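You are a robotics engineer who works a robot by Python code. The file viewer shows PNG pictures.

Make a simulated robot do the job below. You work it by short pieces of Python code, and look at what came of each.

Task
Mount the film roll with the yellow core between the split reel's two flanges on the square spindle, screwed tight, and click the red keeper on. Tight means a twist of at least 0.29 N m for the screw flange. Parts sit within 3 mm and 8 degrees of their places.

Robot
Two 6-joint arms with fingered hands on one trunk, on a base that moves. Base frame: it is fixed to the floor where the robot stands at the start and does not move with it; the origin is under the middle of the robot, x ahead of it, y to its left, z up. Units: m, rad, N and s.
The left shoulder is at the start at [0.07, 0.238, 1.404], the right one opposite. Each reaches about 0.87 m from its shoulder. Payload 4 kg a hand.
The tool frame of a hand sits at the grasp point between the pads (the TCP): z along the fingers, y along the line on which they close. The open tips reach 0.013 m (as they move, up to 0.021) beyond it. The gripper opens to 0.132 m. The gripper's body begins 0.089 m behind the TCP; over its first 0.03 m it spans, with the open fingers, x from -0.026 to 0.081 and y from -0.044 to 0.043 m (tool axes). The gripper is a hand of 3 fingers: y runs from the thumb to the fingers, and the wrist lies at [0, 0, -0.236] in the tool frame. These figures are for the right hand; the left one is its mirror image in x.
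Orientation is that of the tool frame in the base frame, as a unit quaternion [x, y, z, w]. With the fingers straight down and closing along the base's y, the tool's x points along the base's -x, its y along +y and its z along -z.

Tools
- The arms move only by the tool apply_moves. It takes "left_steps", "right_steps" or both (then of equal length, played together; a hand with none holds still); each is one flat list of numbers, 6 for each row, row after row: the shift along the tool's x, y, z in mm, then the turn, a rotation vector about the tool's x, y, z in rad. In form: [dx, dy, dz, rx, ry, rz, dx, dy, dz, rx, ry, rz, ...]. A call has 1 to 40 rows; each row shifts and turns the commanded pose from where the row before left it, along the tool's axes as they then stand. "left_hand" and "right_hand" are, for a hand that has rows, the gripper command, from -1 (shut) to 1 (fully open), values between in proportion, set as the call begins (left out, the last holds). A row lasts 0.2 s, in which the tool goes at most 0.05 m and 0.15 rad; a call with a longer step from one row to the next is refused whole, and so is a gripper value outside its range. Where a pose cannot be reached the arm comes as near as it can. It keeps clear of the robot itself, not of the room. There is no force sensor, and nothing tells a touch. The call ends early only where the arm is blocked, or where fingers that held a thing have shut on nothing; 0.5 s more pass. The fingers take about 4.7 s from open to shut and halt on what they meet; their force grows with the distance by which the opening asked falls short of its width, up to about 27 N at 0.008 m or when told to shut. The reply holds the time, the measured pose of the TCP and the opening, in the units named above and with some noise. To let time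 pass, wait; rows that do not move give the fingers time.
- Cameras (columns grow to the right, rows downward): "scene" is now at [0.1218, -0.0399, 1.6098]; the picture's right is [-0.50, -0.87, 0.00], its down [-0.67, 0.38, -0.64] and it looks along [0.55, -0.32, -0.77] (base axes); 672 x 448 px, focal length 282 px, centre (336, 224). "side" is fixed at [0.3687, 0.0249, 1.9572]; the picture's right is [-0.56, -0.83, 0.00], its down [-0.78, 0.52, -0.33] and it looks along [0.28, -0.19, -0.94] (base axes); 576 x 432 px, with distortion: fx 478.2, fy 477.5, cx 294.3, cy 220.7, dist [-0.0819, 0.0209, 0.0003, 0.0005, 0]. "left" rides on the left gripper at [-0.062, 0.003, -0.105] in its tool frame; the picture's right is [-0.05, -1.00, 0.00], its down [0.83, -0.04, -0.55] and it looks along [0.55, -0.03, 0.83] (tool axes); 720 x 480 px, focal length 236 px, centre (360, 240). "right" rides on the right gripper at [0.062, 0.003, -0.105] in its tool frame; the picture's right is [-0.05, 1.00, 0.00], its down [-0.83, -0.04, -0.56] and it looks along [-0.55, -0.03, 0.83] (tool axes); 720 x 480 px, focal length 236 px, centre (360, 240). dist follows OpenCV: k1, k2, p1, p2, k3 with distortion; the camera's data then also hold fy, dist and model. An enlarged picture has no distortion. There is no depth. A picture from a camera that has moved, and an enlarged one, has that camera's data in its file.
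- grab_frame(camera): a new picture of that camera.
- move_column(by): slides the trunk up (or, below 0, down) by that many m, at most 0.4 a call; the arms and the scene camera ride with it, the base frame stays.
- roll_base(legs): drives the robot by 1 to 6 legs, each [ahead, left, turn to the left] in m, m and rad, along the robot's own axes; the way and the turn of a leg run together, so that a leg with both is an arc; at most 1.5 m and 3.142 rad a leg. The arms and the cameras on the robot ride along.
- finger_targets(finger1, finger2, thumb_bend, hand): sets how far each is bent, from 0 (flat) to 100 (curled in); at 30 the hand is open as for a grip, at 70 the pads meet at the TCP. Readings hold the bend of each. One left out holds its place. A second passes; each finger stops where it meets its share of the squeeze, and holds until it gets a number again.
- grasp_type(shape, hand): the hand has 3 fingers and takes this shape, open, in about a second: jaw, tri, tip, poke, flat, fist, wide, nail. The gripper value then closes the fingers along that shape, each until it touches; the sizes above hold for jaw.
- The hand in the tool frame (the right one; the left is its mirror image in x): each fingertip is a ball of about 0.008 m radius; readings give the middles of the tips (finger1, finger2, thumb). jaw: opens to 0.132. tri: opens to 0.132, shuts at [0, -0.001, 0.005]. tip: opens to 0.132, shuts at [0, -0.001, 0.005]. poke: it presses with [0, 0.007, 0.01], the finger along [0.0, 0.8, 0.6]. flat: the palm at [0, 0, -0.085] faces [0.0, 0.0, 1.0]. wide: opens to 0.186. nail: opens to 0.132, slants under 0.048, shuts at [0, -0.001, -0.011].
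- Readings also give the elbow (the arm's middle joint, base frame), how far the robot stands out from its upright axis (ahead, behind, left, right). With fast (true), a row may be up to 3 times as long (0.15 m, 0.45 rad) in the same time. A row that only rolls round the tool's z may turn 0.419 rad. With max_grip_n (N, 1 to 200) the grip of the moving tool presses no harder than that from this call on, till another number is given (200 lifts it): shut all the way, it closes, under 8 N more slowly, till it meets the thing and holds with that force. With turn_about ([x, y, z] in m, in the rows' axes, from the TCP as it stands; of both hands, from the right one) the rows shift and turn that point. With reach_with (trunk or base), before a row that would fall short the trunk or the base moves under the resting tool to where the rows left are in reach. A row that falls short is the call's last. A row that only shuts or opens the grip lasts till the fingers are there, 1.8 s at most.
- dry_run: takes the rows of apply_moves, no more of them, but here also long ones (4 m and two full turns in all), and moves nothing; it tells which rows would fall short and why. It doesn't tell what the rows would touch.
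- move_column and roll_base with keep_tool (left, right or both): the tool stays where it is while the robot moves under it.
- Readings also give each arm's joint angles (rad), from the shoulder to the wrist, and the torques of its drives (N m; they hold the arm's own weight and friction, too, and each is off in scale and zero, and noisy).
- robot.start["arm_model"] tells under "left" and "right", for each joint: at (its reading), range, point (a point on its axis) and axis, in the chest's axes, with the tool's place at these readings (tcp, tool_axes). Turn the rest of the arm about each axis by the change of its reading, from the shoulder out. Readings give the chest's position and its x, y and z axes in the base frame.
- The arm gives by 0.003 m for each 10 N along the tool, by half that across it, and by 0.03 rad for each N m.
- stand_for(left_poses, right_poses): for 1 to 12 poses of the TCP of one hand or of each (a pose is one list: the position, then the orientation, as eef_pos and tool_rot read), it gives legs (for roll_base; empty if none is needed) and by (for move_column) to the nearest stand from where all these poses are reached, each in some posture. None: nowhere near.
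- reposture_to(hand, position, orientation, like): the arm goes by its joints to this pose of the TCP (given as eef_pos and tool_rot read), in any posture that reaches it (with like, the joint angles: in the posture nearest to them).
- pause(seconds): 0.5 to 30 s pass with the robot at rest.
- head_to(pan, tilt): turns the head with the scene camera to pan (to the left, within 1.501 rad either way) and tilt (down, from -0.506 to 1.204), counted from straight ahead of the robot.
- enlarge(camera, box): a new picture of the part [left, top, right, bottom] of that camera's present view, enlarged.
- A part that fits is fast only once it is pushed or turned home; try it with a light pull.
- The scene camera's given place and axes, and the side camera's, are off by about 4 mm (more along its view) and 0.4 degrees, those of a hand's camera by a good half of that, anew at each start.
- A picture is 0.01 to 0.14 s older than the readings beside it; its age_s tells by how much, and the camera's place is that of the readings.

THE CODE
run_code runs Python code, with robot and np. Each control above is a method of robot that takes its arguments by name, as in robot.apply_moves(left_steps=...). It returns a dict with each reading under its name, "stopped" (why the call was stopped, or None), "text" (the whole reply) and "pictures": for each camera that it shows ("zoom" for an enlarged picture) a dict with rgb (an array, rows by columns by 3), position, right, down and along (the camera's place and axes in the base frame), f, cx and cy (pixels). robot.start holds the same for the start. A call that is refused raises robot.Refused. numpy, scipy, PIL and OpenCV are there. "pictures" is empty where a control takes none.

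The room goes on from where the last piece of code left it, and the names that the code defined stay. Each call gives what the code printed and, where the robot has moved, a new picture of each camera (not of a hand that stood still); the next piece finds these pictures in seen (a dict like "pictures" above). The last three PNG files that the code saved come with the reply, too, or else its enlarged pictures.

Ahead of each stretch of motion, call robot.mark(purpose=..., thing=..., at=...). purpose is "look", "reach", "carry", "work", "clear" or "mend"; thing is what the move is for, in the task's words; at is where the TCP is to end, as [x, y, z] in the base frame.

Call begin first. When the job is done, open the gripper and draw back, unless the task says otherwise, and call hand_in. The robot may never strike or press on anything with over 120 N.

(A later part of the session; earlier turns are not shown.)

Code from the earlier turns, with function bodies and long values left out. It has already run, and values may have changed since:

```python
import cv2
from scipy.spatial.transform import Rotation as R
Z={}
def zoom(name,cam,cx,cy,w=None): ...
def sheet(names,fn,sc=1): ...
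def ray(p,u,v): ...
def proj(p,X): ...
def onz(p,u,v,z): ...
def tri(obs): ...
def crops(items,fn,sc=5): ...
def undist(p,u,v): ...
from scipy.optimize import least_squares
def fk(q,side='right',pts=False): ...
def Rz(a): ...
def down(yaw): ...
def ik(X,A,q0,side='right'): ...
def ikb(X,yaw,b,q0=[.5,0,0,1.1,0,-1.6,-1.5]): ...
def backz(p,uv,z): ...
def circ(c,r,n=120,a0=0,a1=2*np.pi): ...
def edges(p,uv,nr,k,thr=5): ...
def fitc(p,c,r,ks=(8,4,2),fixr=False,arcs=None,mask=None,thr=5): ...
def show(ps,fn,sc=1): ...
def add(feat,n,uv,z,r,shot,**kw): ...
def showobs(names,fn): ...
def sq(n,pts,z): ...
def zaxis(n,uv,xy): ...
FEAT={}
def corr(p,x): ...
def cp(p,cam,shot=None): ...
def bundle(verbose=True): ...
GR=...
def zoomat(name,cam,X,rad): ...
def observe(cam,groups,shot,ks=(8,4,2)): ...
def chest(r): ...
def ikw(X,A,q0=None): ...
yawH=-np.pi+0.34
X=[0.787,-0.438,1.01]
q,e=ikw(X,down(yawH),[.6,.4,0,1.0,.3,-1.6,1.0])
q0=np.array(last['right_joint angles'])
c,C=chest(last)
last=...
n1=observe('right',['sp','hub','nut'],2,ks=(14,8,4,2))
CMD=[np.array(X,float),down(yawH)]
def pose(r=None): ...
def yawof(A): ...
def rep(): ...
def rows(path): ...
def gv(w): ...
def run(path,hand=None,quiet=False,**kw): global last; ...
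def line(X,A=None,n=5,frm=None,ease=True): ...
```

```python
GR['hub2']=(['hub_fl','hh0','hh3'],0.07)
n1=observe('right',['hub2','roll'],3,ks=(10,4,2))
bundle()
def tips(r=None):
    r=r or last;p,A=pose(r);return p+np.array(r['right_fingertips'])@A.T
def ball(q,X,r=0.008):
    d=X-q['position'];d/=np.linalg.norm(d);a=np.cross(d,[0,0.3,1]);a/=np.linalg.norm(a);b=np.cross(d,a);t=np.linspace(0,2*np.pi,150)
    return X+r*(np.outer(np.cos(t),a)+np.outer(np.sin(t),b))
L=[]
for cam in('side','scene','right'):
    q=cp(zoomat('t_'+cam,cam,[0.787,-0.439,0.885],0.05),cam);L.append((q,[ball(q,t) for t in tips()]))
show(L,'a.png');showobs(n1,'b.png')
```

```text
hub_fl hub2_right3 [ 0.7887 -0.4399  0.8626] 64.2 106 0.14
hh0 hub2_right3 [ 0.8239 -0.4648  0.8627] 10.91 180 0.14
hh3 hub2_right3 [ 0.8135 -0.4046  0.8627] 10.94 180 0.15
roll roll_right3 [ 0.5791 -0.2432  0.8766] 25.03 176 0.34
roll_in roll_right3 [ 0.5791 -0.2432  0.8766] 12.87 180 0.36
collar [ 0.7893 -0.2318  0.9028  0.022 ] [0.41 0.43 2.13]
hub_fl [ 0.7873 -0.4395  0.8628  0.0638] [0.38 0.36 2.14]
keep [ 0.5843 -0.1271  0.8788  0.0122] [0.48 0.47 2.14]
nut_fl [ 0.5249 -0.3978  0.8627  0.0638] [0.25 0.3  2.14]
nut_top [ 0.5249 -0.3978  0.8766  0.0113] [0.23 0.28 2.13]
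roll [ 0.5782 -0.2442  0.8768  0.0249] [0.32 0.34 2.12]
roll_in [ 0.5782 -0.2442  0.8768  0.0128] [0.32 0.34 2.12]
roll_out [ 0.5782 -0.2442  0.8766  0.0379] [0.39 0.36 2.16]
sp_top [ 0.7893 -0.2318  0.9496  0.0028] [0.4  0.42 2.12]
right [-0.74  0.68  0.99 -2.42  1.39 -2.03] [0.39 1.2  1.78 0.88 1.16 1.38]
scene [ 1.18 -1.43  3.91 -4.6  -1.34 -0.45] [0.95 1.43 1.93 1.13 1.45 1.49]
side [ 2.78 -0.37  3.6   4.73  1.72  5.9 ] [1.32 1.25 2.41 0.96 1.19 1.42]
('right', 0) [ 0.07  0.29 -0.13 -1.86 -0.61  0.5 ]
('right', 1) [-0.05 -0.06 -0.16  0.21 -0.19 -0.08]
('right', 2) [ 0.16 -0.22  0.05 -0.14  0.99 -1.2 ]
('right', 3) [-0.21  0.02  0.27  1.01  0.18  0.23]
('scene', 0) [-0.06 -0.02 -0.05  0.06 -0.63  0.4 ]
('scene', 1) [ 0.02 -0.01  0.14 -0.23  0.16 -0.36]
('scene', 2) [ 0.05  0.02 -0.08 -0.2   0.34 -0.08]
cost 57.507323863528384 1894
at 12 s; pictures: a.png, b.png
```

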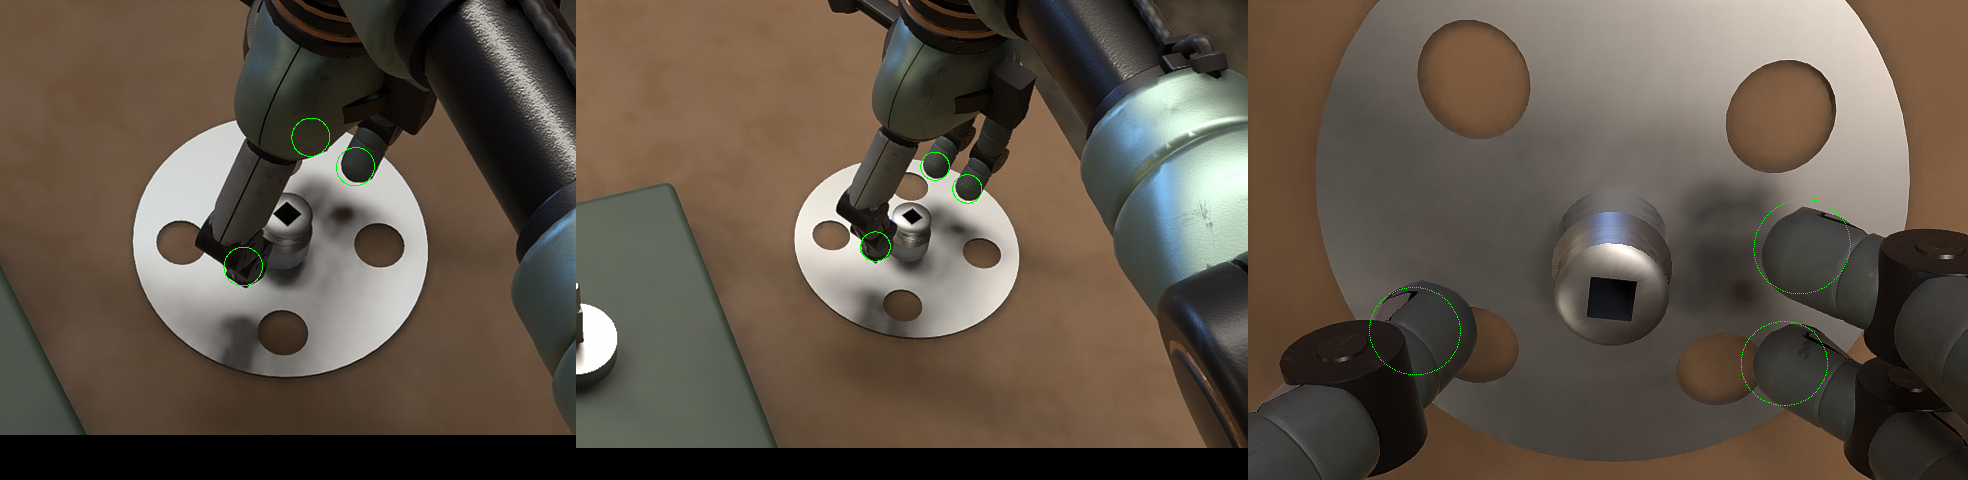

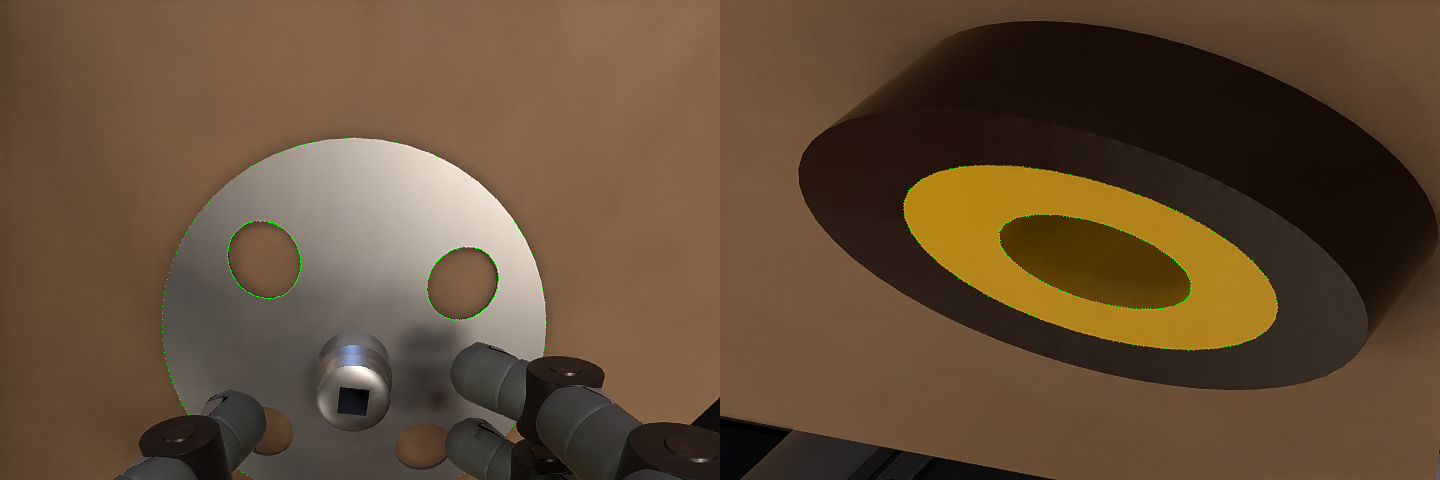

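```python
path=line([0.7872,-0.4389,0.8782],n=3)
run(path,hand=gv(0.034))
run([path[-1]]*2,hand=-1,max_grip_n=20);
L=[]
for cam in('side','scene','right'):
    q=cp(zoomat('t_'+cam,cam,[0.787,-0.439,0.875],0.05),cam);L.append((q,[ball(q,t) for t in tips()]))
show(L,'a.png')
```

```text
t 13.3 stop None pos [ 0.7872 -0.4401  0.8785] err mm [ 0.  -1.2  0.3] roterr [ 0.0013  0.0043 -0.0025] open 0.0334
   q [0.592, 0.412, 0.0, 0.728, 0.349, -1.374, 0.983] tau [15.28, 6.41, 0.5, 5.52, -0.05, 0.05, -0.08] tips [[0.012, 0.0249, 0.0045], [-0.0117, 0.0248, 0.0054], [0.0, -0.0244, 0.0046]] bend [60.0, 60.0, 60.0] chest [0.2169, -0.0044, 1.4322]
t 14.6 stop None pos [ 0.7875 -0.44    0.8784] err mm [ 0.3 -1.1  0.2] roterr [ 0.0013  0.0043 -0.0025] open 0.0161
   q [0.592, 0.412, 0.0, 0.728, 0.347, -1.374, 0.983] tau [14.31, 6.77, 0.74, 5.87, 0.03, -0.05, -0.02] tips [[0.0125, 0.0163, 0.0055], [-0.0119, 0.0146, 0.0053], [0.0001, -0.0168, 0.0045]] bend [65.0, 66.0, 64.0] chest [0.2171, -0.0044, 1.4322]
at 15 s; pictures: scene, right, side, a.png
```

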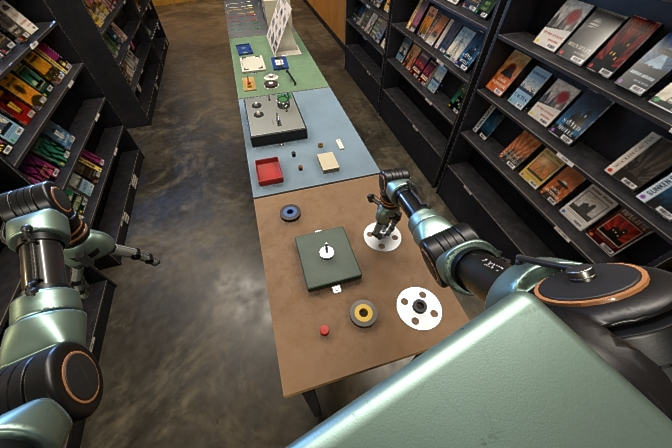

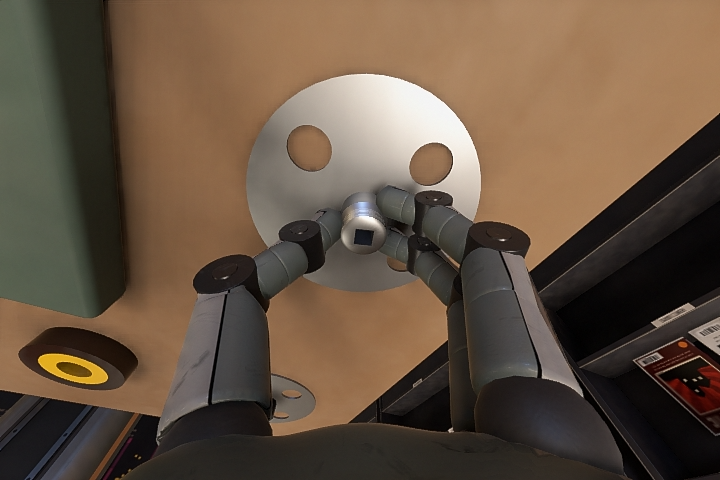

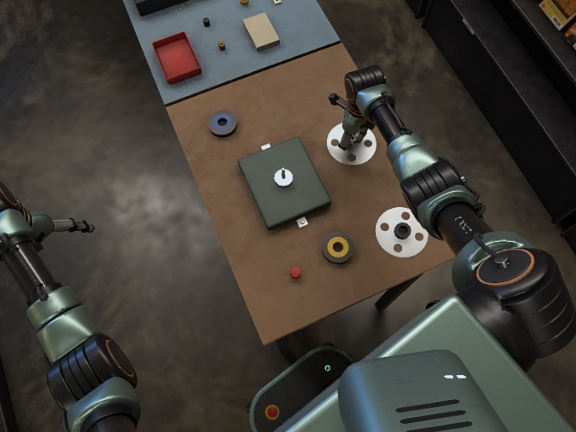

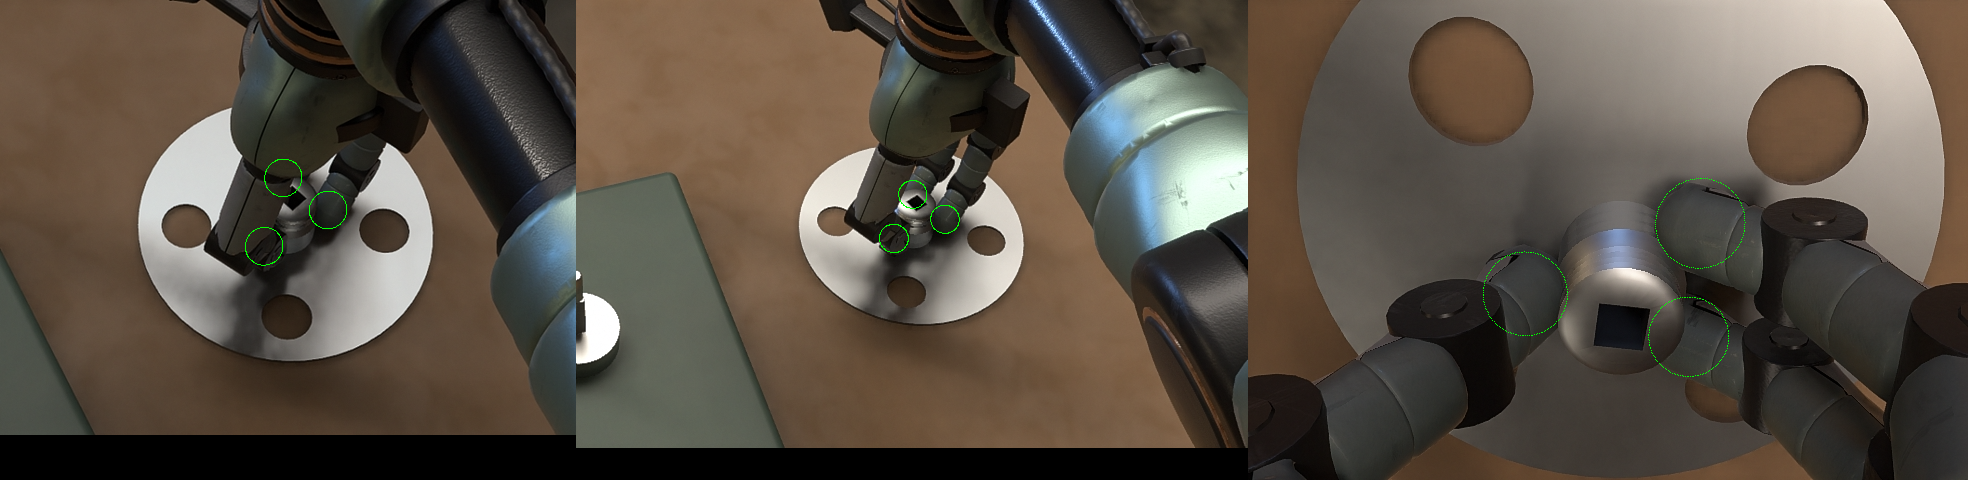

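```python
def bez(pts,A=None,n=10,frm=None):
    p,B=frm or CMD;A=B if A is None else A;rv=R.from_matrix(A@B.T).as_rotvec()
    C=np.array([p]+[np.array(x,float) for x in pts]);u=np.linspace(0,1,200)
    Q=np.repeat(C[None],200,0)
    while Q.shape[1]>1:Q=Q[:,:-1]*(1-u)[:,None,None]+Q[:,1:]*u[:,None,None]
    Q=Q[:,0];s=np.r_[0,np.cumsum(np.linalg.norm(np.diff(Q,axis=0),axis=1))];s/=s[-1]
    t=np.arange(1,n+1)/n;t=0.4*t+0.6*(3*t*t-2*t**3)
    return [(np.array([np.interp(x,s,Q[:,k]) for k in range(3)]),R.from_rotvec(rv*x).as_matrix()@B) for x in t]
robot.mark(purpose='carry',thing='split reel flange with the square hub',at=[0.789,-0.229,0.920])
run(bez([[0.787,-0.439,0.985],[0.788,-0.345,0.985]],down(-np.pi),n=10));
```

```text
t 17.1 stop None pos [ 0.7869 -0.3453  0.9841] err mm [-1.1 -0.3 -0.9] roterr [-0.002 -0.002 -0.004] open 0.0161
   q [0.485, 0.319, 0.0, 1.307, 0.286, -1.801, 1.548] tau [14.53, 4.98, 0.68, 5.89, 0.06, 0.1, -0.04] tips [[0.0125, 0.0163, 0.0055], [-0.0119, 0.0146, 0.0053], [0.0001, -0.0168, 0.0045]] bend [65.0, 67.0, 65.0] chest [0.2178, -0.0052, 1.4325]
at 17 s; pictures: scene, right, side
```

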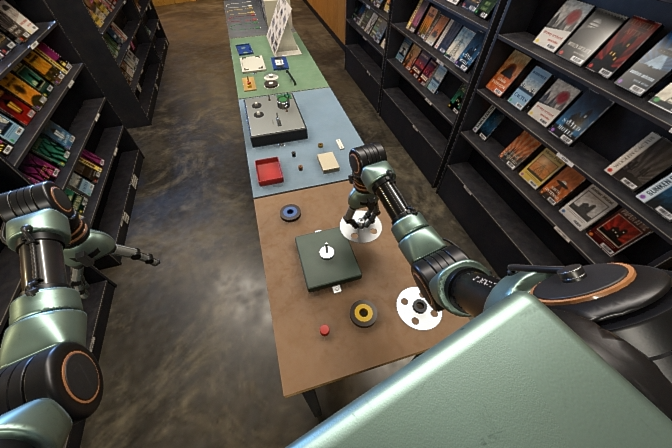

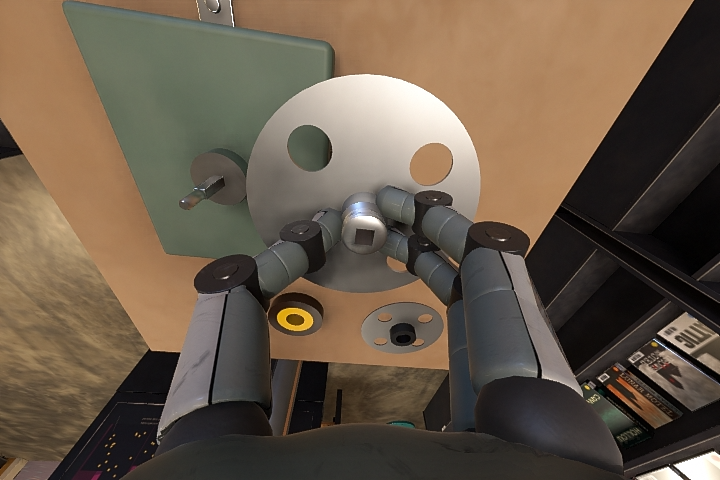

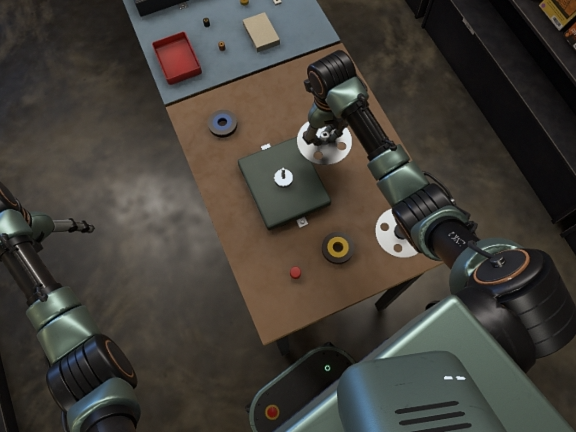

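```python
n1=observe('right',['sp','nut','roll'],4,ks=(10,4,2));n2=observe('scene',['sp','roll'],4)
bundle()
RH=np.mean([np.linalg.norm(FEAT['hh%d'%i][:2]-FEAT['hub_fl'][:2]) for i in range(4)]);rh=np.mean([FEAT['hh%d'%i][3] for i in range(4)]);RF=FEAT['hub_fl'][3]
print(RH,rh,RF)
FLM=[(0,0,0,RF)]+[(RH*np.cos(a),RH*np.sin(a),0,rh) for a in np.pi/4+np.arange(4)*np.pi/2]
def fitpose(ps,model,X,A,ks=(10,6,3,2),tilt=True,fixz=False):
    X=np.array(X,float)
    for k in ks:
        dat=[]
        for p in ps:
            for m in model:
                n=int(np.clip(m[3]*4000,60,240));a=np.linspace(0,2*np.pi,n,endpoint=False)
                Wp=lambda a:X+(np.array(m[:3])+m[3]*np.stack([np.cos(a),np.sin(a),0*a],1))@A.T
                uv=proj(p,Wp(a));t=proj(p,Wp(a+.01))-uv;t/=np.linalg.norm(t,axis=1)[:,None]
                E=edges(p,uv,t[:,::-1]*[1,-1],k,8)
                d=p['along']+np.outer((E[:,0]-p['cx'])/p['f'],p['right'])+np.outer((E[:,1]-p['cy'])/p['f'],p['down'])
                dat.append((p,m,E,d,p['f']/((X-p['position'])@p['along'])))
        def res(x,parts=False):
            X2=X+x[:3];A2=cv2.Rodrigues(x[3:].copy())[0]@A;out=[]
            for p,m,E,d,sc in dat:
                o=A2.T@(p['position']-X2);dl=d@A2;B=o+dl*((m[2]-o[2])/dl[:,2])[:,None]
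                out.append((np.linalg.norm(B[:,:2]-m[:2],axis=1)-m[3])*sc)
            if parts:return out
            return np.concatenate(out+[x[3:5]*(1 if tilt else 1e4),[x[5],x[2]*(1e5 if fixz else 1)]])
        s=least_squares(res,np.zeros(6),loss='cauchy',f_scale=max(k/6,.4),x_scale=[1e-3]*3+[1e-2]*3)
        parts=res(s.x,True);X=X+s.x[:3];A=cv2.Rodrigues(s.x[3:].copy())[0]@A
    vis=[(p,[d[2][np.abs(r)<1] for d,r in zip(dat,parts) if d[0] is p]) for p in ps]
    print('fit',X,'normal',A[:,2],'yaw',np.degrees(np.arctan2(A[1,0],A[0,0])).round(2),'n',[sum(map(len,v[1])) for v in vis],'rms',s.fun[np.abs(s.fun)<1].std().round(2))
    return X,A,vis
p,A=pose();X0=p+A@[0,0.003,0.016]
PS={cam:cp(zoomat('t_'+cam,cam,X0,0.068),cam,4) for cam in('side','scene','right')}
Xr,Ar,v1=fitpose([PS['right']],FLM,X0,Rz(np.radians(-9)))
Xf,Af,v2=fitpose([PS['side'],PS['scene']],FLM,Xr,Ar)
show(v1+v2,'a.png')
print('in tool',A.T@(Xr-p),A.T@(Xf-p))
show([(Z['sp_right4'],[])],'b.png',2)
```

```text
collar sp_right4 [ 0.7905 -0.2313  0.9028] 21.86 115 0.21
sp_top sp_right4 [ 0.7903 -0.2314  0.9496] 2.72 153 0.25
nut_fl nut_right4 [ 0.5272 -0.3959  0.8627] 63.31 162 0.46
nut_top nut_right4 [ 0.5272 -0.3959  0.8766] 11.25 165 0.28
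nh0 nut_right4 [ 0.5537 -0.4293  0.8627] 10.8 151 0.22
nh1 nut_right4 [ 0.4939 -0.4226  0.8627] 10.76 133 0.25
nh2 nut_right4 [ 0.5006 -0.3626  0.8627] 10.78 180 0.24
nh3 nut_right4 [ 0.5603 -0.3693  0.8627] 10.79 180 0.22
roll roll_right4 [ 0.5807 -0.2433  0.8768] 24.78 178 0.26
roll_in roll_right4 [ 0.5807 -0.2433  0.8768] 12.72 180 0.26
collar sp_scene4 [ 0.7922 -0.2326  0.9028] 22.33 170 0.18
sp_top sp_scene4 [ 0.7922 -0.2326  0.9496] 2.94 180 0.17
roll roll_scene4 [ 0.5796 -0.2446  0.8768] 25.11 180 0.14
roll_in roll_scene4 [ 0.5796 -0.2447  0.8768] 12.8 180 0.15
collar [ 0.7891 -0.2311  0.9024  0.022 ] [0.36 0.39 2.08]
hub_fl [ 0.7875 -0.4391  0.8624  0.0639] [0.35 0.34 2.09]
keep [ 0.5837 -0.1265  0.8784  0.0122] [0.43 0.44 2.09]
nut_fl [ 0.5246 -0.3977  0.8624  0.0639] [0.25 0.3  2.09]
nut_top [ 0.5246 -0.3977  0.8763  0.0113] [0.23 0.28 2.08]
roll [ 0.5778 -0.2439  0.8764  0.025 ] [0.29 0.32 2.08]
roll_in [ 0.5778 -0.2438  0.8764  0.0128] [0.29 0.32 2.08]
roll_out [ 0.5778 -0.2438  0.8762  0.038 ] [0.37 0.34 2.11]
sp_top [ 0.7891 -0.2311  0.9493  0.0028] [0.35 0.38 2.07]
right [-0.7   0.28  0.52 -2.5   2.06 -3.45] [0.36 1.17 1.74 0.77 1.04 1.29]
scene [ 1.32 -0.91  2.65 -4.54 -2.02 -1.91] [0.86 1.39 1.86 1.03 1.3  1.36]
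side [2.64 0.49 2.12 4.85 1.56 4.3 ] [1.23 1.22 2.33 0.93 1.09 1.32]
('right', 0) [-0.04  0.26 -0.2  -1.72 -0.76  0.41]
('right', 1) [ 0.11  0.06 -0.08  0.06 -0.01 -0.04]
('right', 2) [-0.15 -0.18  0.35 -0.14  0.74 -1.23]
('right', 3) [-0.59  0.01  0.64  1.32  0.3   0.43]
('right', 4) [ 0.82 -0.14 -0.73 -0.22  0.22 -0.4 ]
('scene', 0) [-0.   -0.01 -0.1   0.08 -0.38  0.37]
('scene', 1) [-0.01 -0.02  0.13 -0.17 -0.07 -0.3 ]
('scene', 2) [ 0.01  0.01 -0.1  -0.12  0.13 -0.01]
('scene', 4) [ 0.01  0.01  0.07 -0.16  0.14 -0.22]
cost 84.8200337220585 2144
0.042945838281574195 0.010831630552778769 0.06394137463455797
fit [ 0.7885 -0.3471  0.9692] normal [ 0.009  -0.0035  1.    ] yaw -10.32 n [339] rms 0.26
fit [ 0.7887 -0.3474  0.9687] normal [ 0.0108 -0.0046  0.9999] yaw -10.09 n [292, 305] rms 0.32
in tool [0.0015 0.0018 0.0149] [0.0018 0.0021 0.0154]
at 17 s; pictures: a.png, b.png
```

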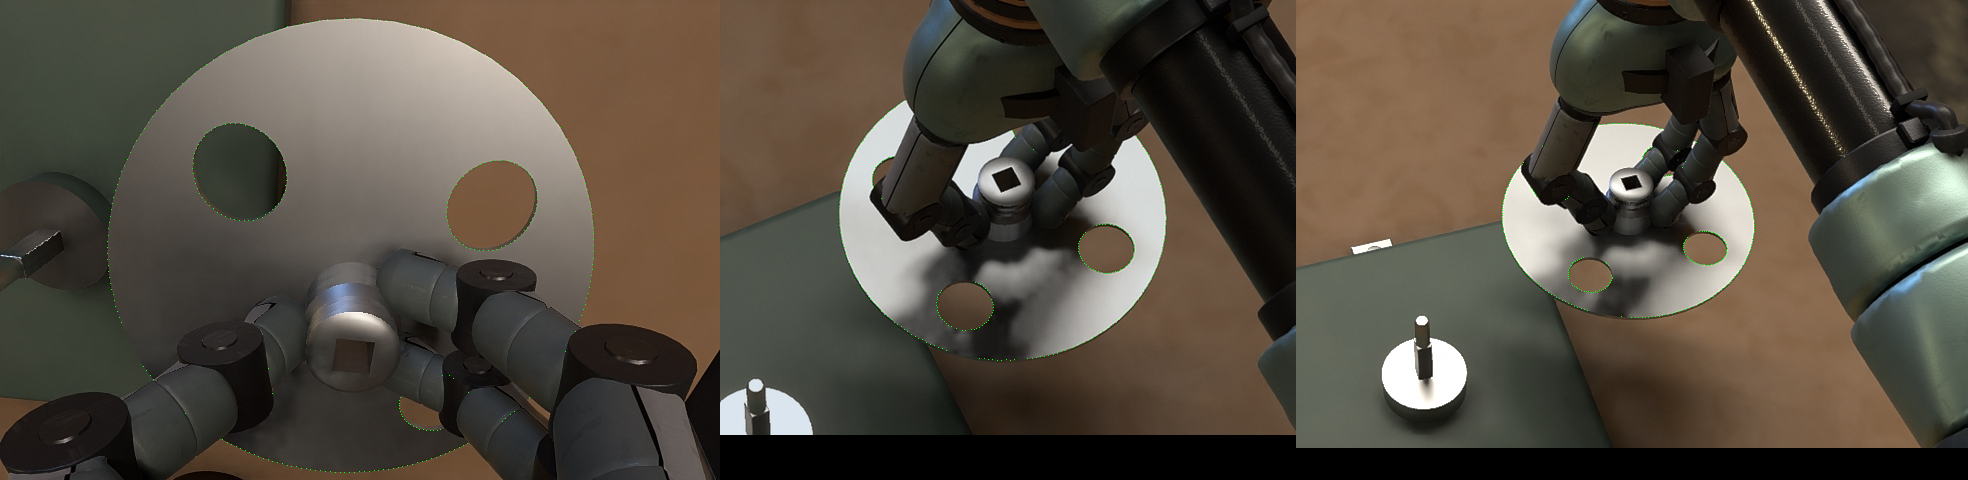

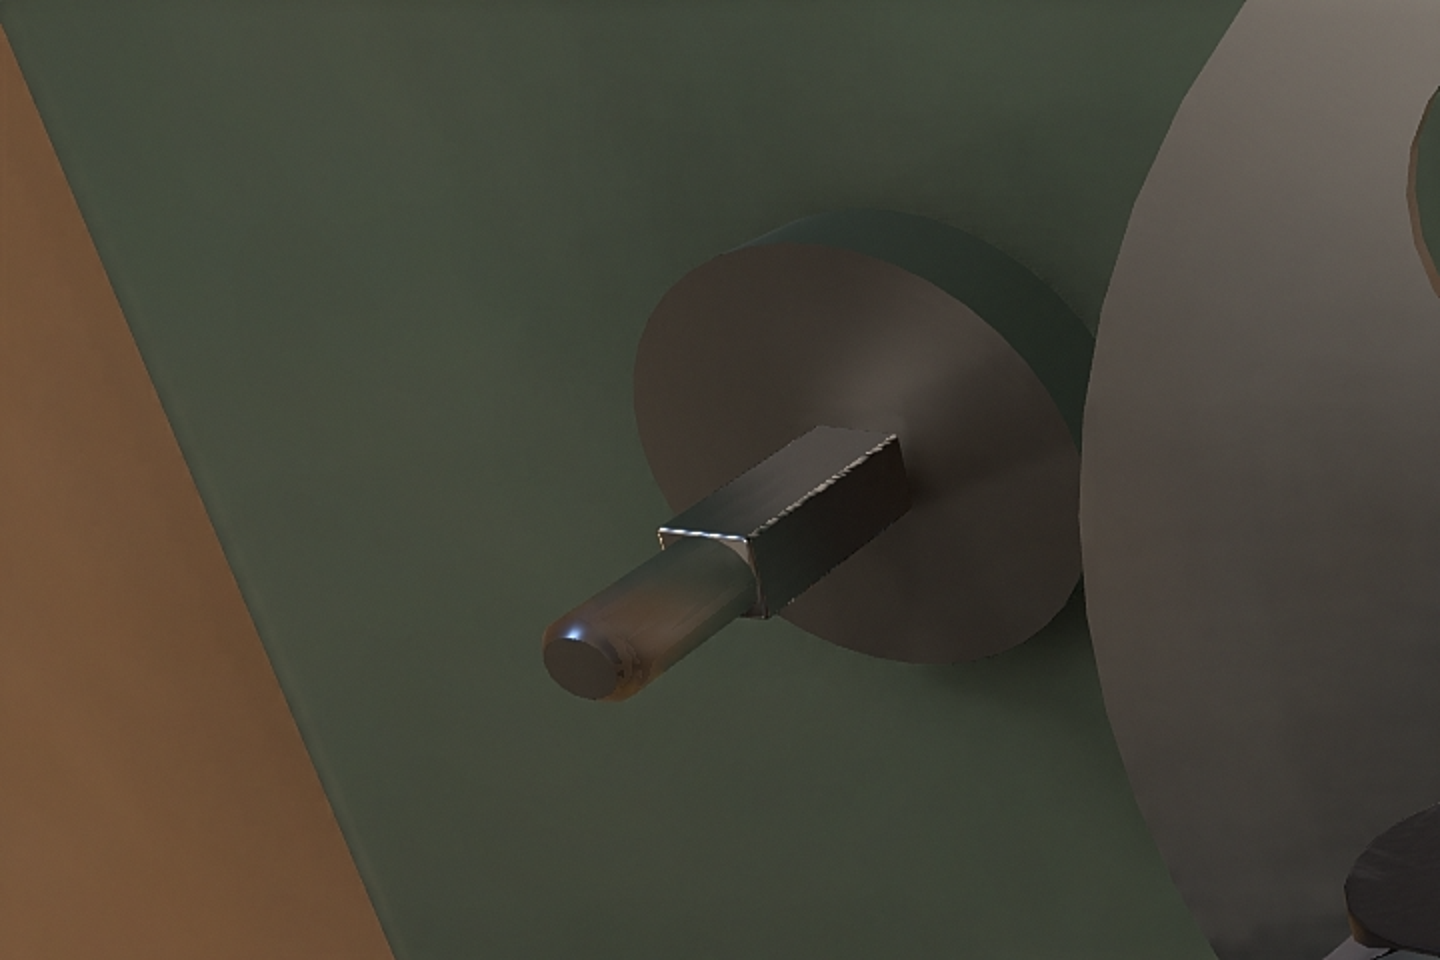

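```python
Z['c4']=cp(Z['sp_right4'],'right',4)
sq('c4',np.array([(660,529),(748,541),(765,617)])/2,0.9295)
sq('c4',np.array([(820,425),(896,436),(909,492)])/2,0.9024)
def target(Xo,Ao,Xt,At):
    dR=At@Ao.T
    return np.array(Xt)+dR@(CMD[0]-Xo),dR@CMD[1]
SP=FEAT['sp_top'][:2].copy();YS=np.radians(-9.7)
Xm=(Xr+Xf)/2;Am=R.from_matrix([Ar,Af]).mean().as_matrix()
Xt,At=target(Xm,Am,[*SP,0.9565],Rz(YS))
run(line(Xt,At,n=7))
def measfl(X0,A0,shot=None):
    PS={cam:cp(zoomat('t_'+cam,cam,X0,0.068),cam,4 if cam=='scene' else None) for cam in('side','scene','right')}
    Xr,Ar,v1=fitpose([PS['right']],FLM,X0,A0)
    Xf,Af,v2=fitpose([PS['side'],PS['scene']],FLM,Xr,Ar)
    show(v1+v2,'a.png');return Xr,Ar,Xf,Af
Xr,Ar,Xf,Af=measfl([*SP,0.9565],Rz(YS));print(SP)
```

```text
c4 [ 0.79   -0.2321] [7.4536 7.3743] [-11.5964 -11.695 ]
c4 [ 0.7907 -0.2326] [7.3444 5.8809] [-11.7768  -8.3703]
t 19.5 stop None pos [ 0.7875 -0.2289  0.971 ] err mm [-0.9 -0.1 -1.5] roterr [-0.004   0.0059 -0.0029] open 0.0161
   q [0.475, 0.045, 0.0, 1.342, 0.033, -1.81, 1.611] tau [14.32, 1.33, 0.71, 6.55, -0.01, -0.01, -0.06] tips [[0.0125, 0.0163, 0.0055], [-0.0119, 0.0146, 0.0053], [0.0001, -0.0168, 0.0045]] bend [65.0, 67.0, 65.0] chest [0.2179, -0.0048, 1.4325]
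fit [ 0.7883 -0.2303  0.9557] normal [ 0.0038 -0.0006  1.    ] yaw -9.85 n [326] rms 0.26
fit [ 0.7897 -0.2313  0.956 ] normal [ 0.0054 -0.0028  1.    ] yaw -9.79 n [254, 273] rms 0.25
[ 0.7891 -0.2311]
at 20 s; pictures: scene, right, side, a.png
```

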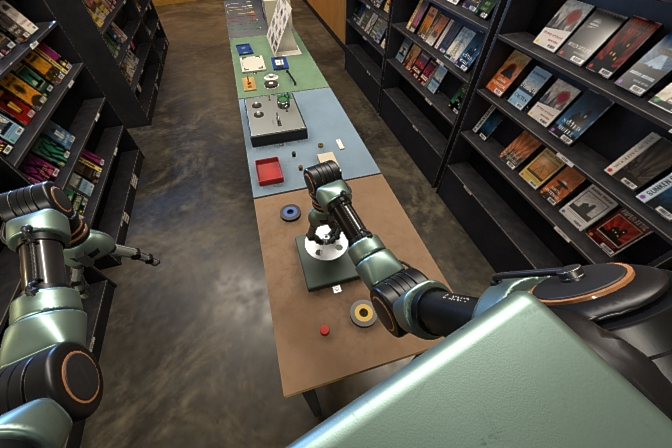

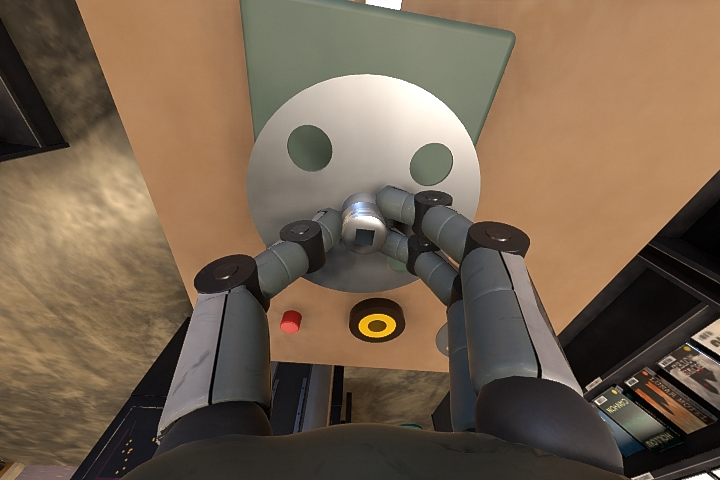

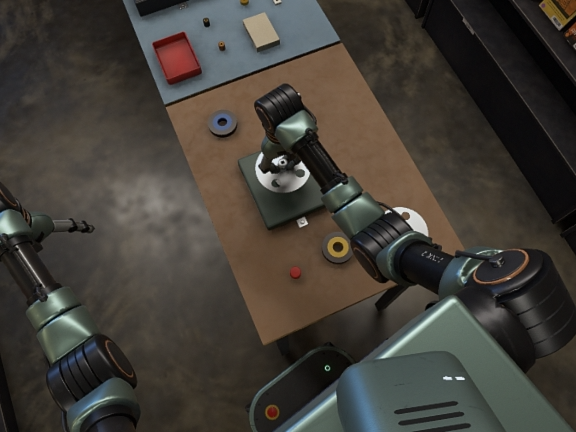

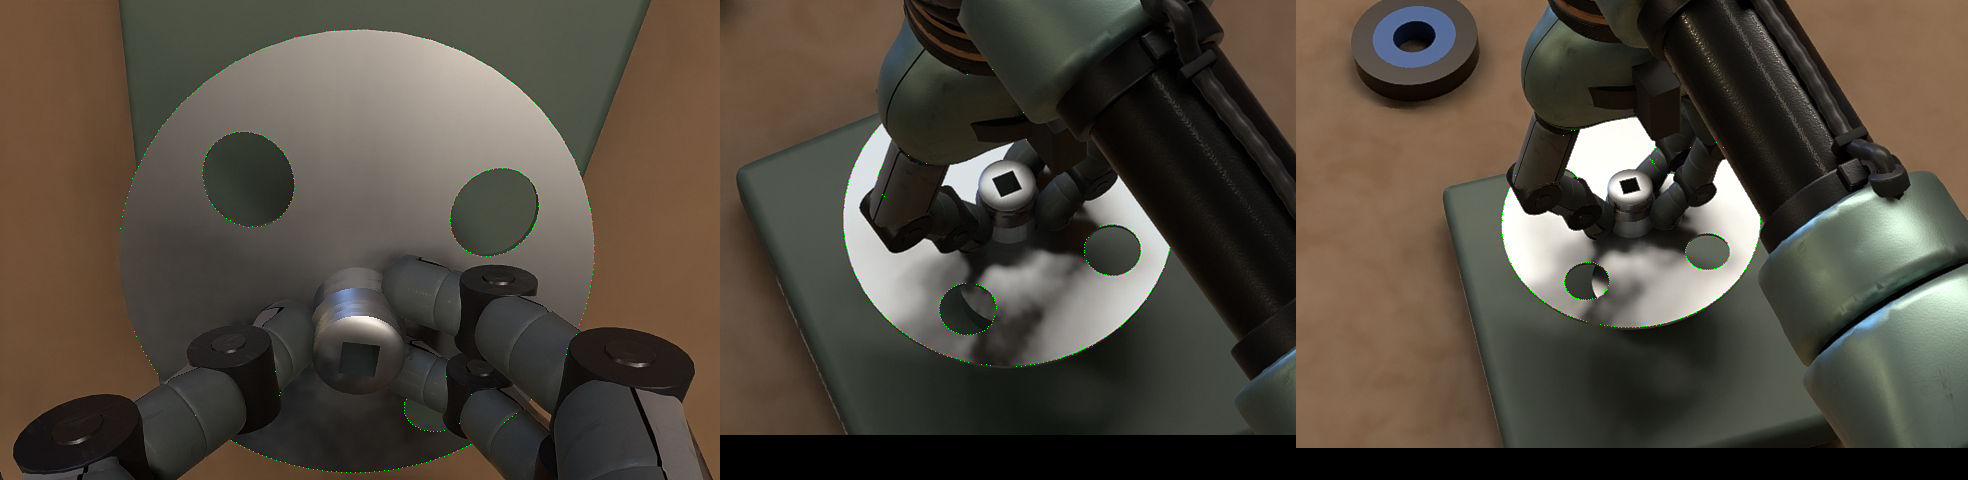

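```python
Xt,At=target(np.array([0.7894,-0.2311,0.956]),R.from_matrix([Ar,Af]).mean().as_matrix(),[*SP,0.9525],Rz(np.radians(-10.4)))
path=line(Xt,At,n=2,ease=False);path+=line(Xt-[0,0,0.0245],n=9,frm=path[-1],ease=False)
run(path)
Xr,Ar,Xf,Af=measfl([*SP,0.928],Rz(YS))
```

```text
t 22.0 stop None pos [ 0.789  -0.2286  0.9455] err mm [1.  0.1 1. ] roterr [ 0.0018  0.0005 -0.0027] open 0.0161
   q [0.459, 0.045, 0.0, 1.283, 0.037, -1.723, 1.62] tau [14.85, 1.37, 0.73, 6.18, -0.03, 0.24, -0.05] tips [[0.0125, 0.0163, 0.0055], [-0.0119, 0.0146, 0.0053], [0.0001, -0.0168, 0.0045]] bend [65.0, 67.0, 65.0] chest [0.2176, -0.0048, 1.4325]
fit [ 0.7898 -0.2304  0.9297] normal [-0.0035 -0.0044  1.    ] yaw -10.3 n [319] rms 0.28
fit [ 0.7902 -0.2313  0.9293] normal [-0.0011 -0.0086  1.    ] yaw -10.27 n [266, 296] rms 0.31
at 22 s; pictures: scene, right, side, a.png
```

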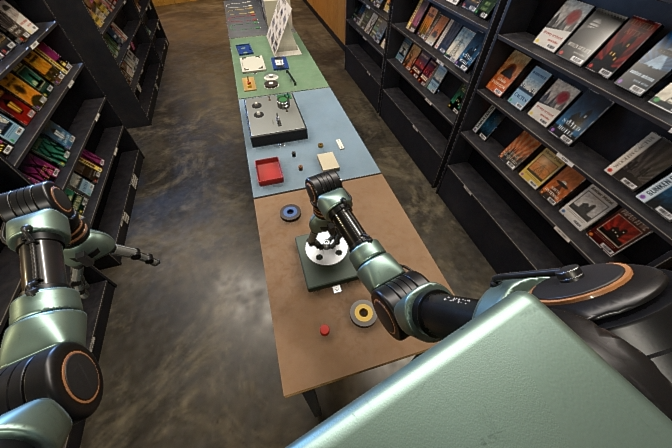

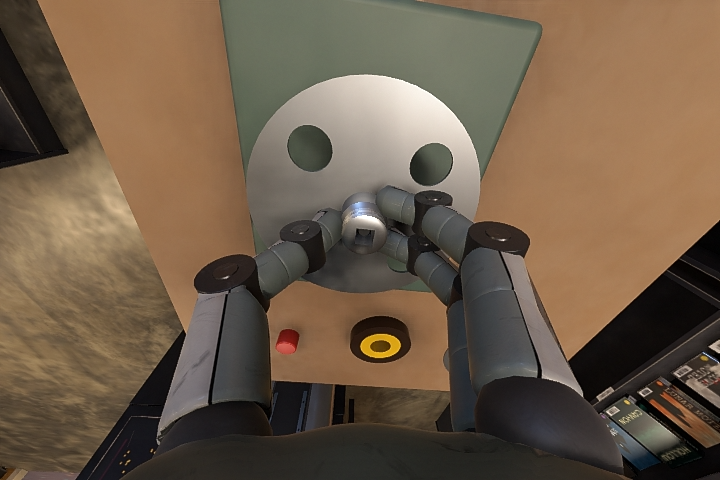

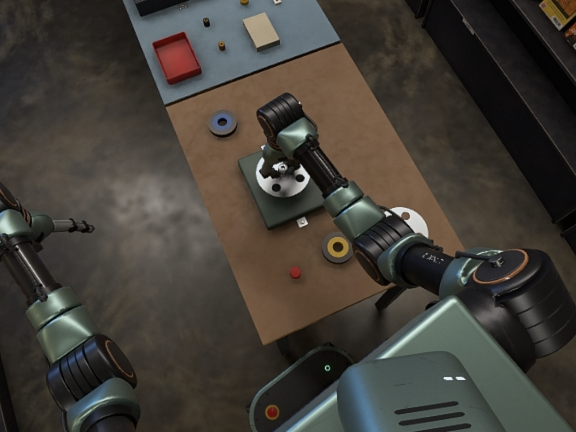

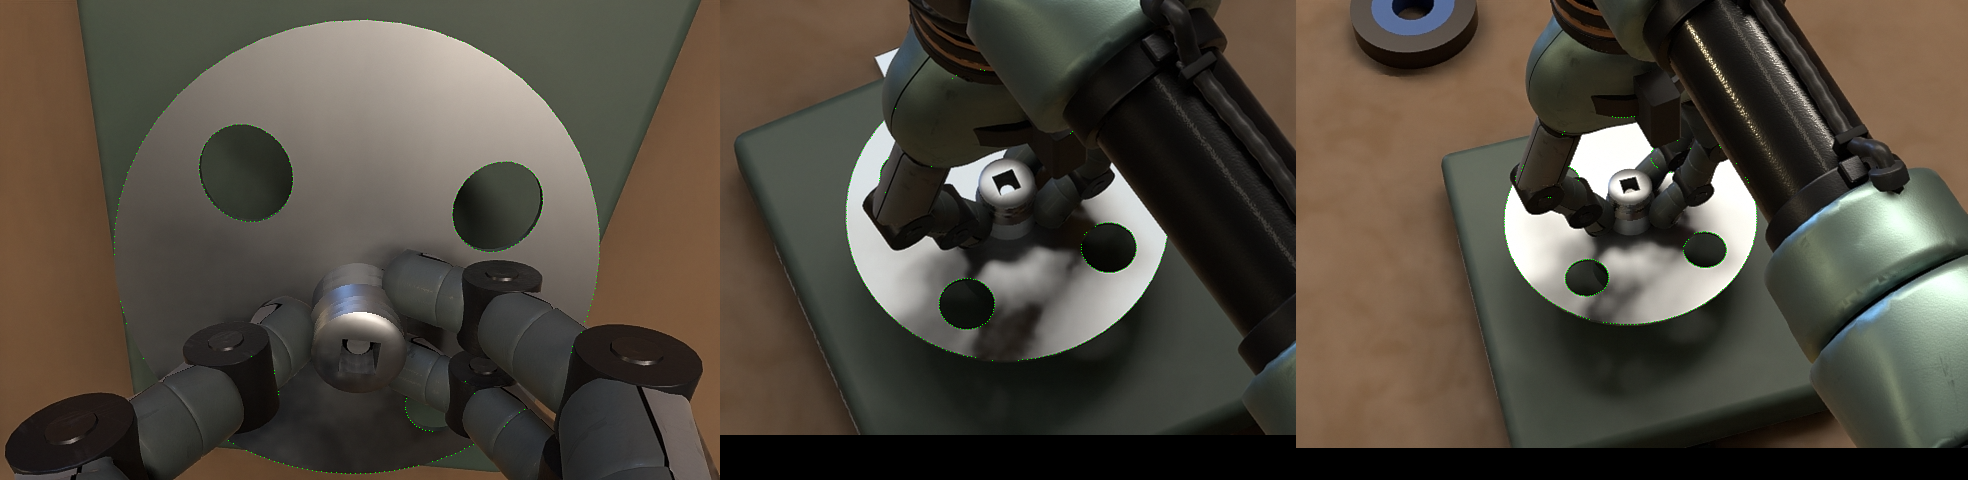

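```python
run(line(CMD[0]+[-0.0004,0,-0.010],n=4,ease=False))
p,A=pose()
if p[2]-CMD[0][2]<0.0025 and last['right_joint torques'][3]>4.5:
    run(line(CMD[0]+[0,0,-0.0155],n=5))
Xr,Ar,Xf,Af=measfl([*SP,pose()[0][2]-0.0155],Rz(YS))
```

```text
t 23.1 stop None pos [ 0.7887 -0.2288  0.9335] err mm [ 1.1 -0.1 -1. ] roterr [ 0.0018  0.0005 -0.0027] open 0.0161
   q [0.456, 0.044, 0.0, 1.253, 0.037, -1.691, 1.618] tau [14.87, 0.82, 0.6, 6.51, -0.08, 0.31, -0.05] tips [[0.0125, 0.0163, 0.0055], [-0.0119, 0.0146, 0.0053], [0.0001, -0.0168, 0.0045]] bend [65.0, 67.0, 65.0] chest [0.2175, -0.0048, 1.4325]
t 24.5 stop None pos [ 0.7894 -0.2287  0.9194] err mm [1.8 0.  0.4] roterr [ 0.0018  0.0005 -0.0027] open 0.0161
   q [0.456, 0.042, 0.0, 1.208, 0.033, -1.646, 1.618] tau [14.88, 0.51, 0.44, 6.16, 0.07, 0.54, -0.05] tips [[0.0125, 0.0163, 0.0055], [-0.0119, 0.0146, 0.0053], [0.0001, -0.0168, 0.0045]] bend [65.0, 67.0, 65.0] chest [0.2175, -0.005, 1.4325]
fit [ 0.7899 -0.2297  0.9043] normal [-0.0014 -0.0046  1.    ] yaw -10.3 n [313] rms 0.22
fit [ 0.7897 -0.2308  0.9044] normal [ 0.0002 -0.0072  1.    ] yaw -10.25 n [274, 294] rms 0.25
at 25 s; pictures: scene, right, side, a.png
```

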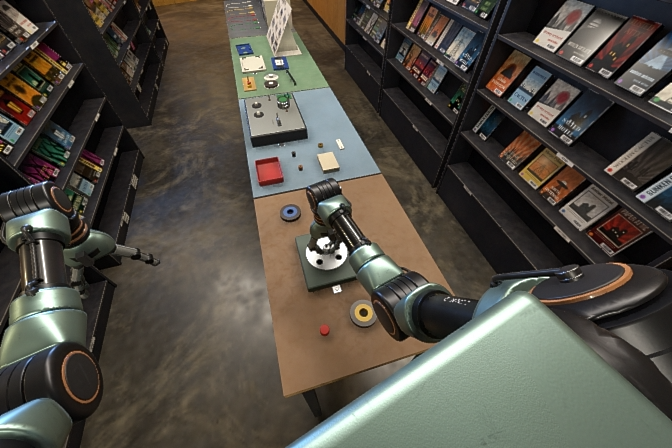

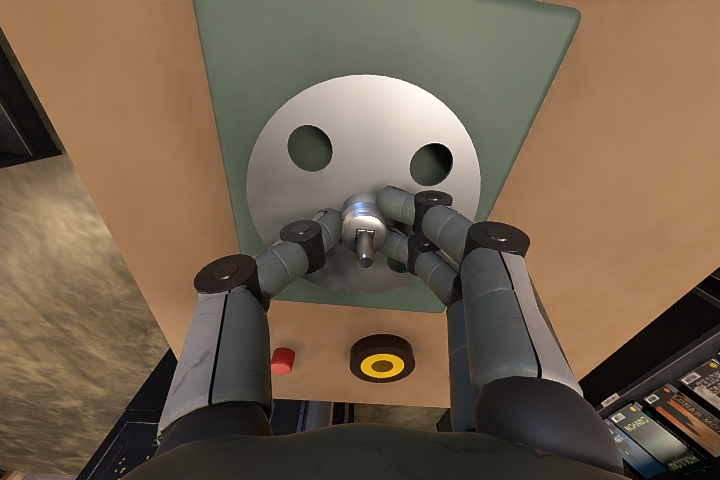

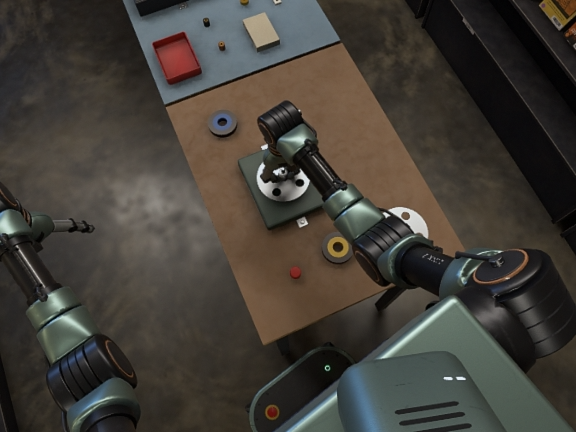

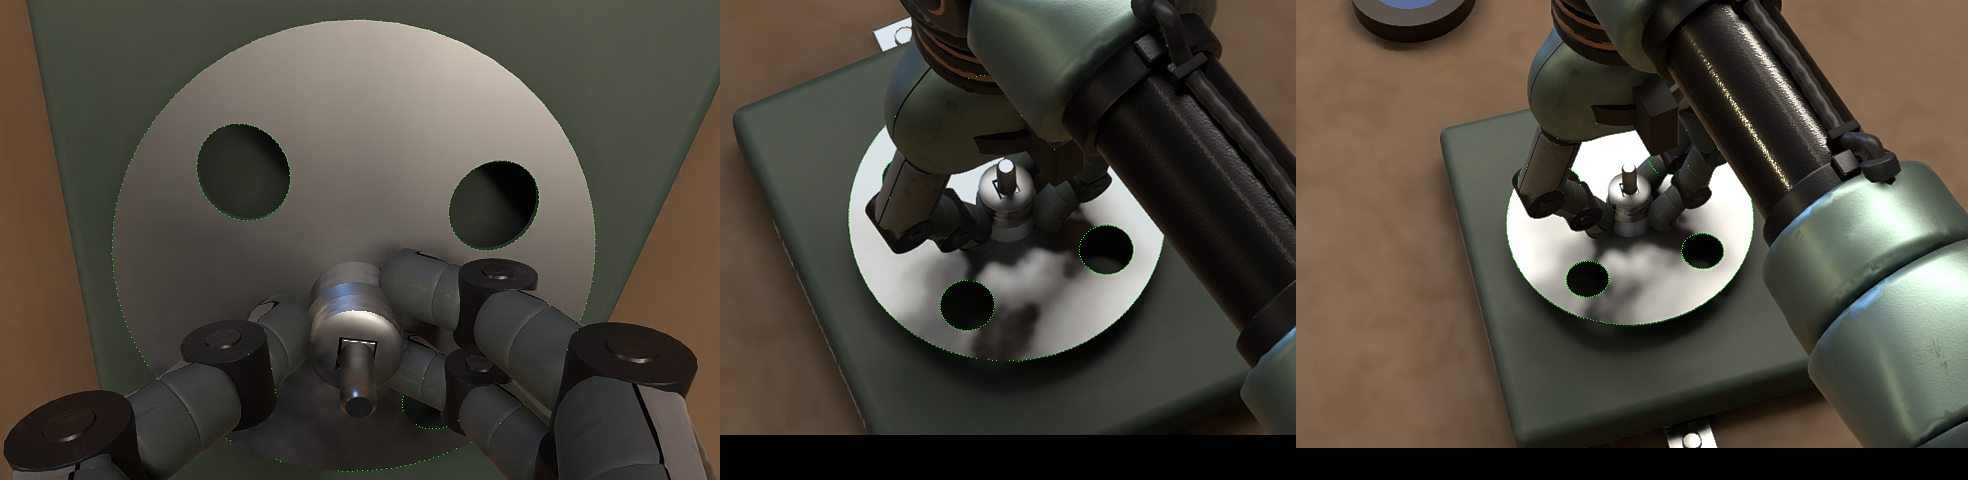

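```python
robot.mark(purpose='clear',thing='split reel flange with the square hub',at=[0.788,-0.229,0.93])
run([tuple(CMD)]*2+line(CMD[0]+[0,0,0.008],n=1),hand=gv(0.045))
RL=FEAT['roll'][:2].copy()
robot.mark(purpose='reach',thing='film roll with the yellow core',at=[float(RL[0]),float(RL[1]),0.8755])
path=bez([[0.788,-0.229,1.03],[0.76,-0.231,1.01],[*RL,1.0],[*RL,0.895]],down(-np.pi),n=14)
for X_,A_ in path: print(X_, ikw(X_,A_)[0])
```

```text
t 26.4 stop None pos [ 0.7879 -0.2274  0.927 ] err mm [ 0.3  1.3 -0. ] roterr [ 0.0018  0.0005 -0.0027] open 0.0452
   q [0.452, 0.042, 0.0, 1.234, 0.035, -1.669, 1.618] tau [14.85, 1.77, 0.7, 6.06, 0.12, 0.15, -0.11] tips [[0.0127, 0.0302, 0.0063], [-0.0117, 0.0305, 0.0052], [-0.0003, -0.0319, 0.0039]] bend [56.0, 56.0, 56.0] chest [0.2175, -0.0048, 1.4325]
[ 0.7875 -0.2288  0.9388] [ 0.4649  0.0413  0.      1.2475  0.0316 -1.6986  1.6166]
[ 0.7864 -0.2289  0.9555] [ 0.466   0.0431  0.      1.2985  0.0338 -1.7515  1.6177]
[ 0.7819 -0.2293  0.9758] [ 0.4605  0.046   0.      1.3715  0.0375 -1.8199  1.6197]
[ 0.7671 -0.2304  0.9943] [ 0.4263  0.0512  0.      1.4836  0.0447 -1.8988  1.6241]
[ 0.7418 -0.2322  1.0016] [ 0.3556  0.0588  0.      1.6124  0.0554 -1.9579  1.6312]
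[ 0.7137 -0.2342  1.0004] [ 0.2715  0.0676  0.      1.7276  0.0678 -1.99    1.6401]
[ 0.6852 -0.2363  0.9945] [ 0.1826  0.0772  0.      1.8266  0.0807 -2.001   1.6502]
[ 0.6577 -0.2382  0.9853] [ 0.0922  0.0872  0.      1.9079  0.0929 -1.9926  1.6605]
[ 0.6322 -0.24    0.9731] [ 0.0041  0.0962  0.      1.9683  0.1027 -1.9656  1.6694]
[ 0.6103 -0.2416  0.9581] [-0.0762  0.1028  0.      2.0038  0.1082 -1.9216  1.6752]
[ 0.5935 -0.2428  0.9408] [-0.1409  0.1054  0.      2.0112  0.1085 -1.8653  1.6763]
[ 0.5832 -0.2435  0.9228] [-0.183   0.1036  0.      1.9926  0.1048 -1.8057  1.673 ]
[ 0.5787 -0.2438  0.9067] [-0.2026  0.0996  0.      1.9592  0.0996 -1.7538  1.6678]
[ 0.5778 -0.2439  0.895 ] [-0.2076  0.0957  0.      1.9267  0.0953 -1.7171  1.6631]
at 26 s; pictures: scene, right, side
```

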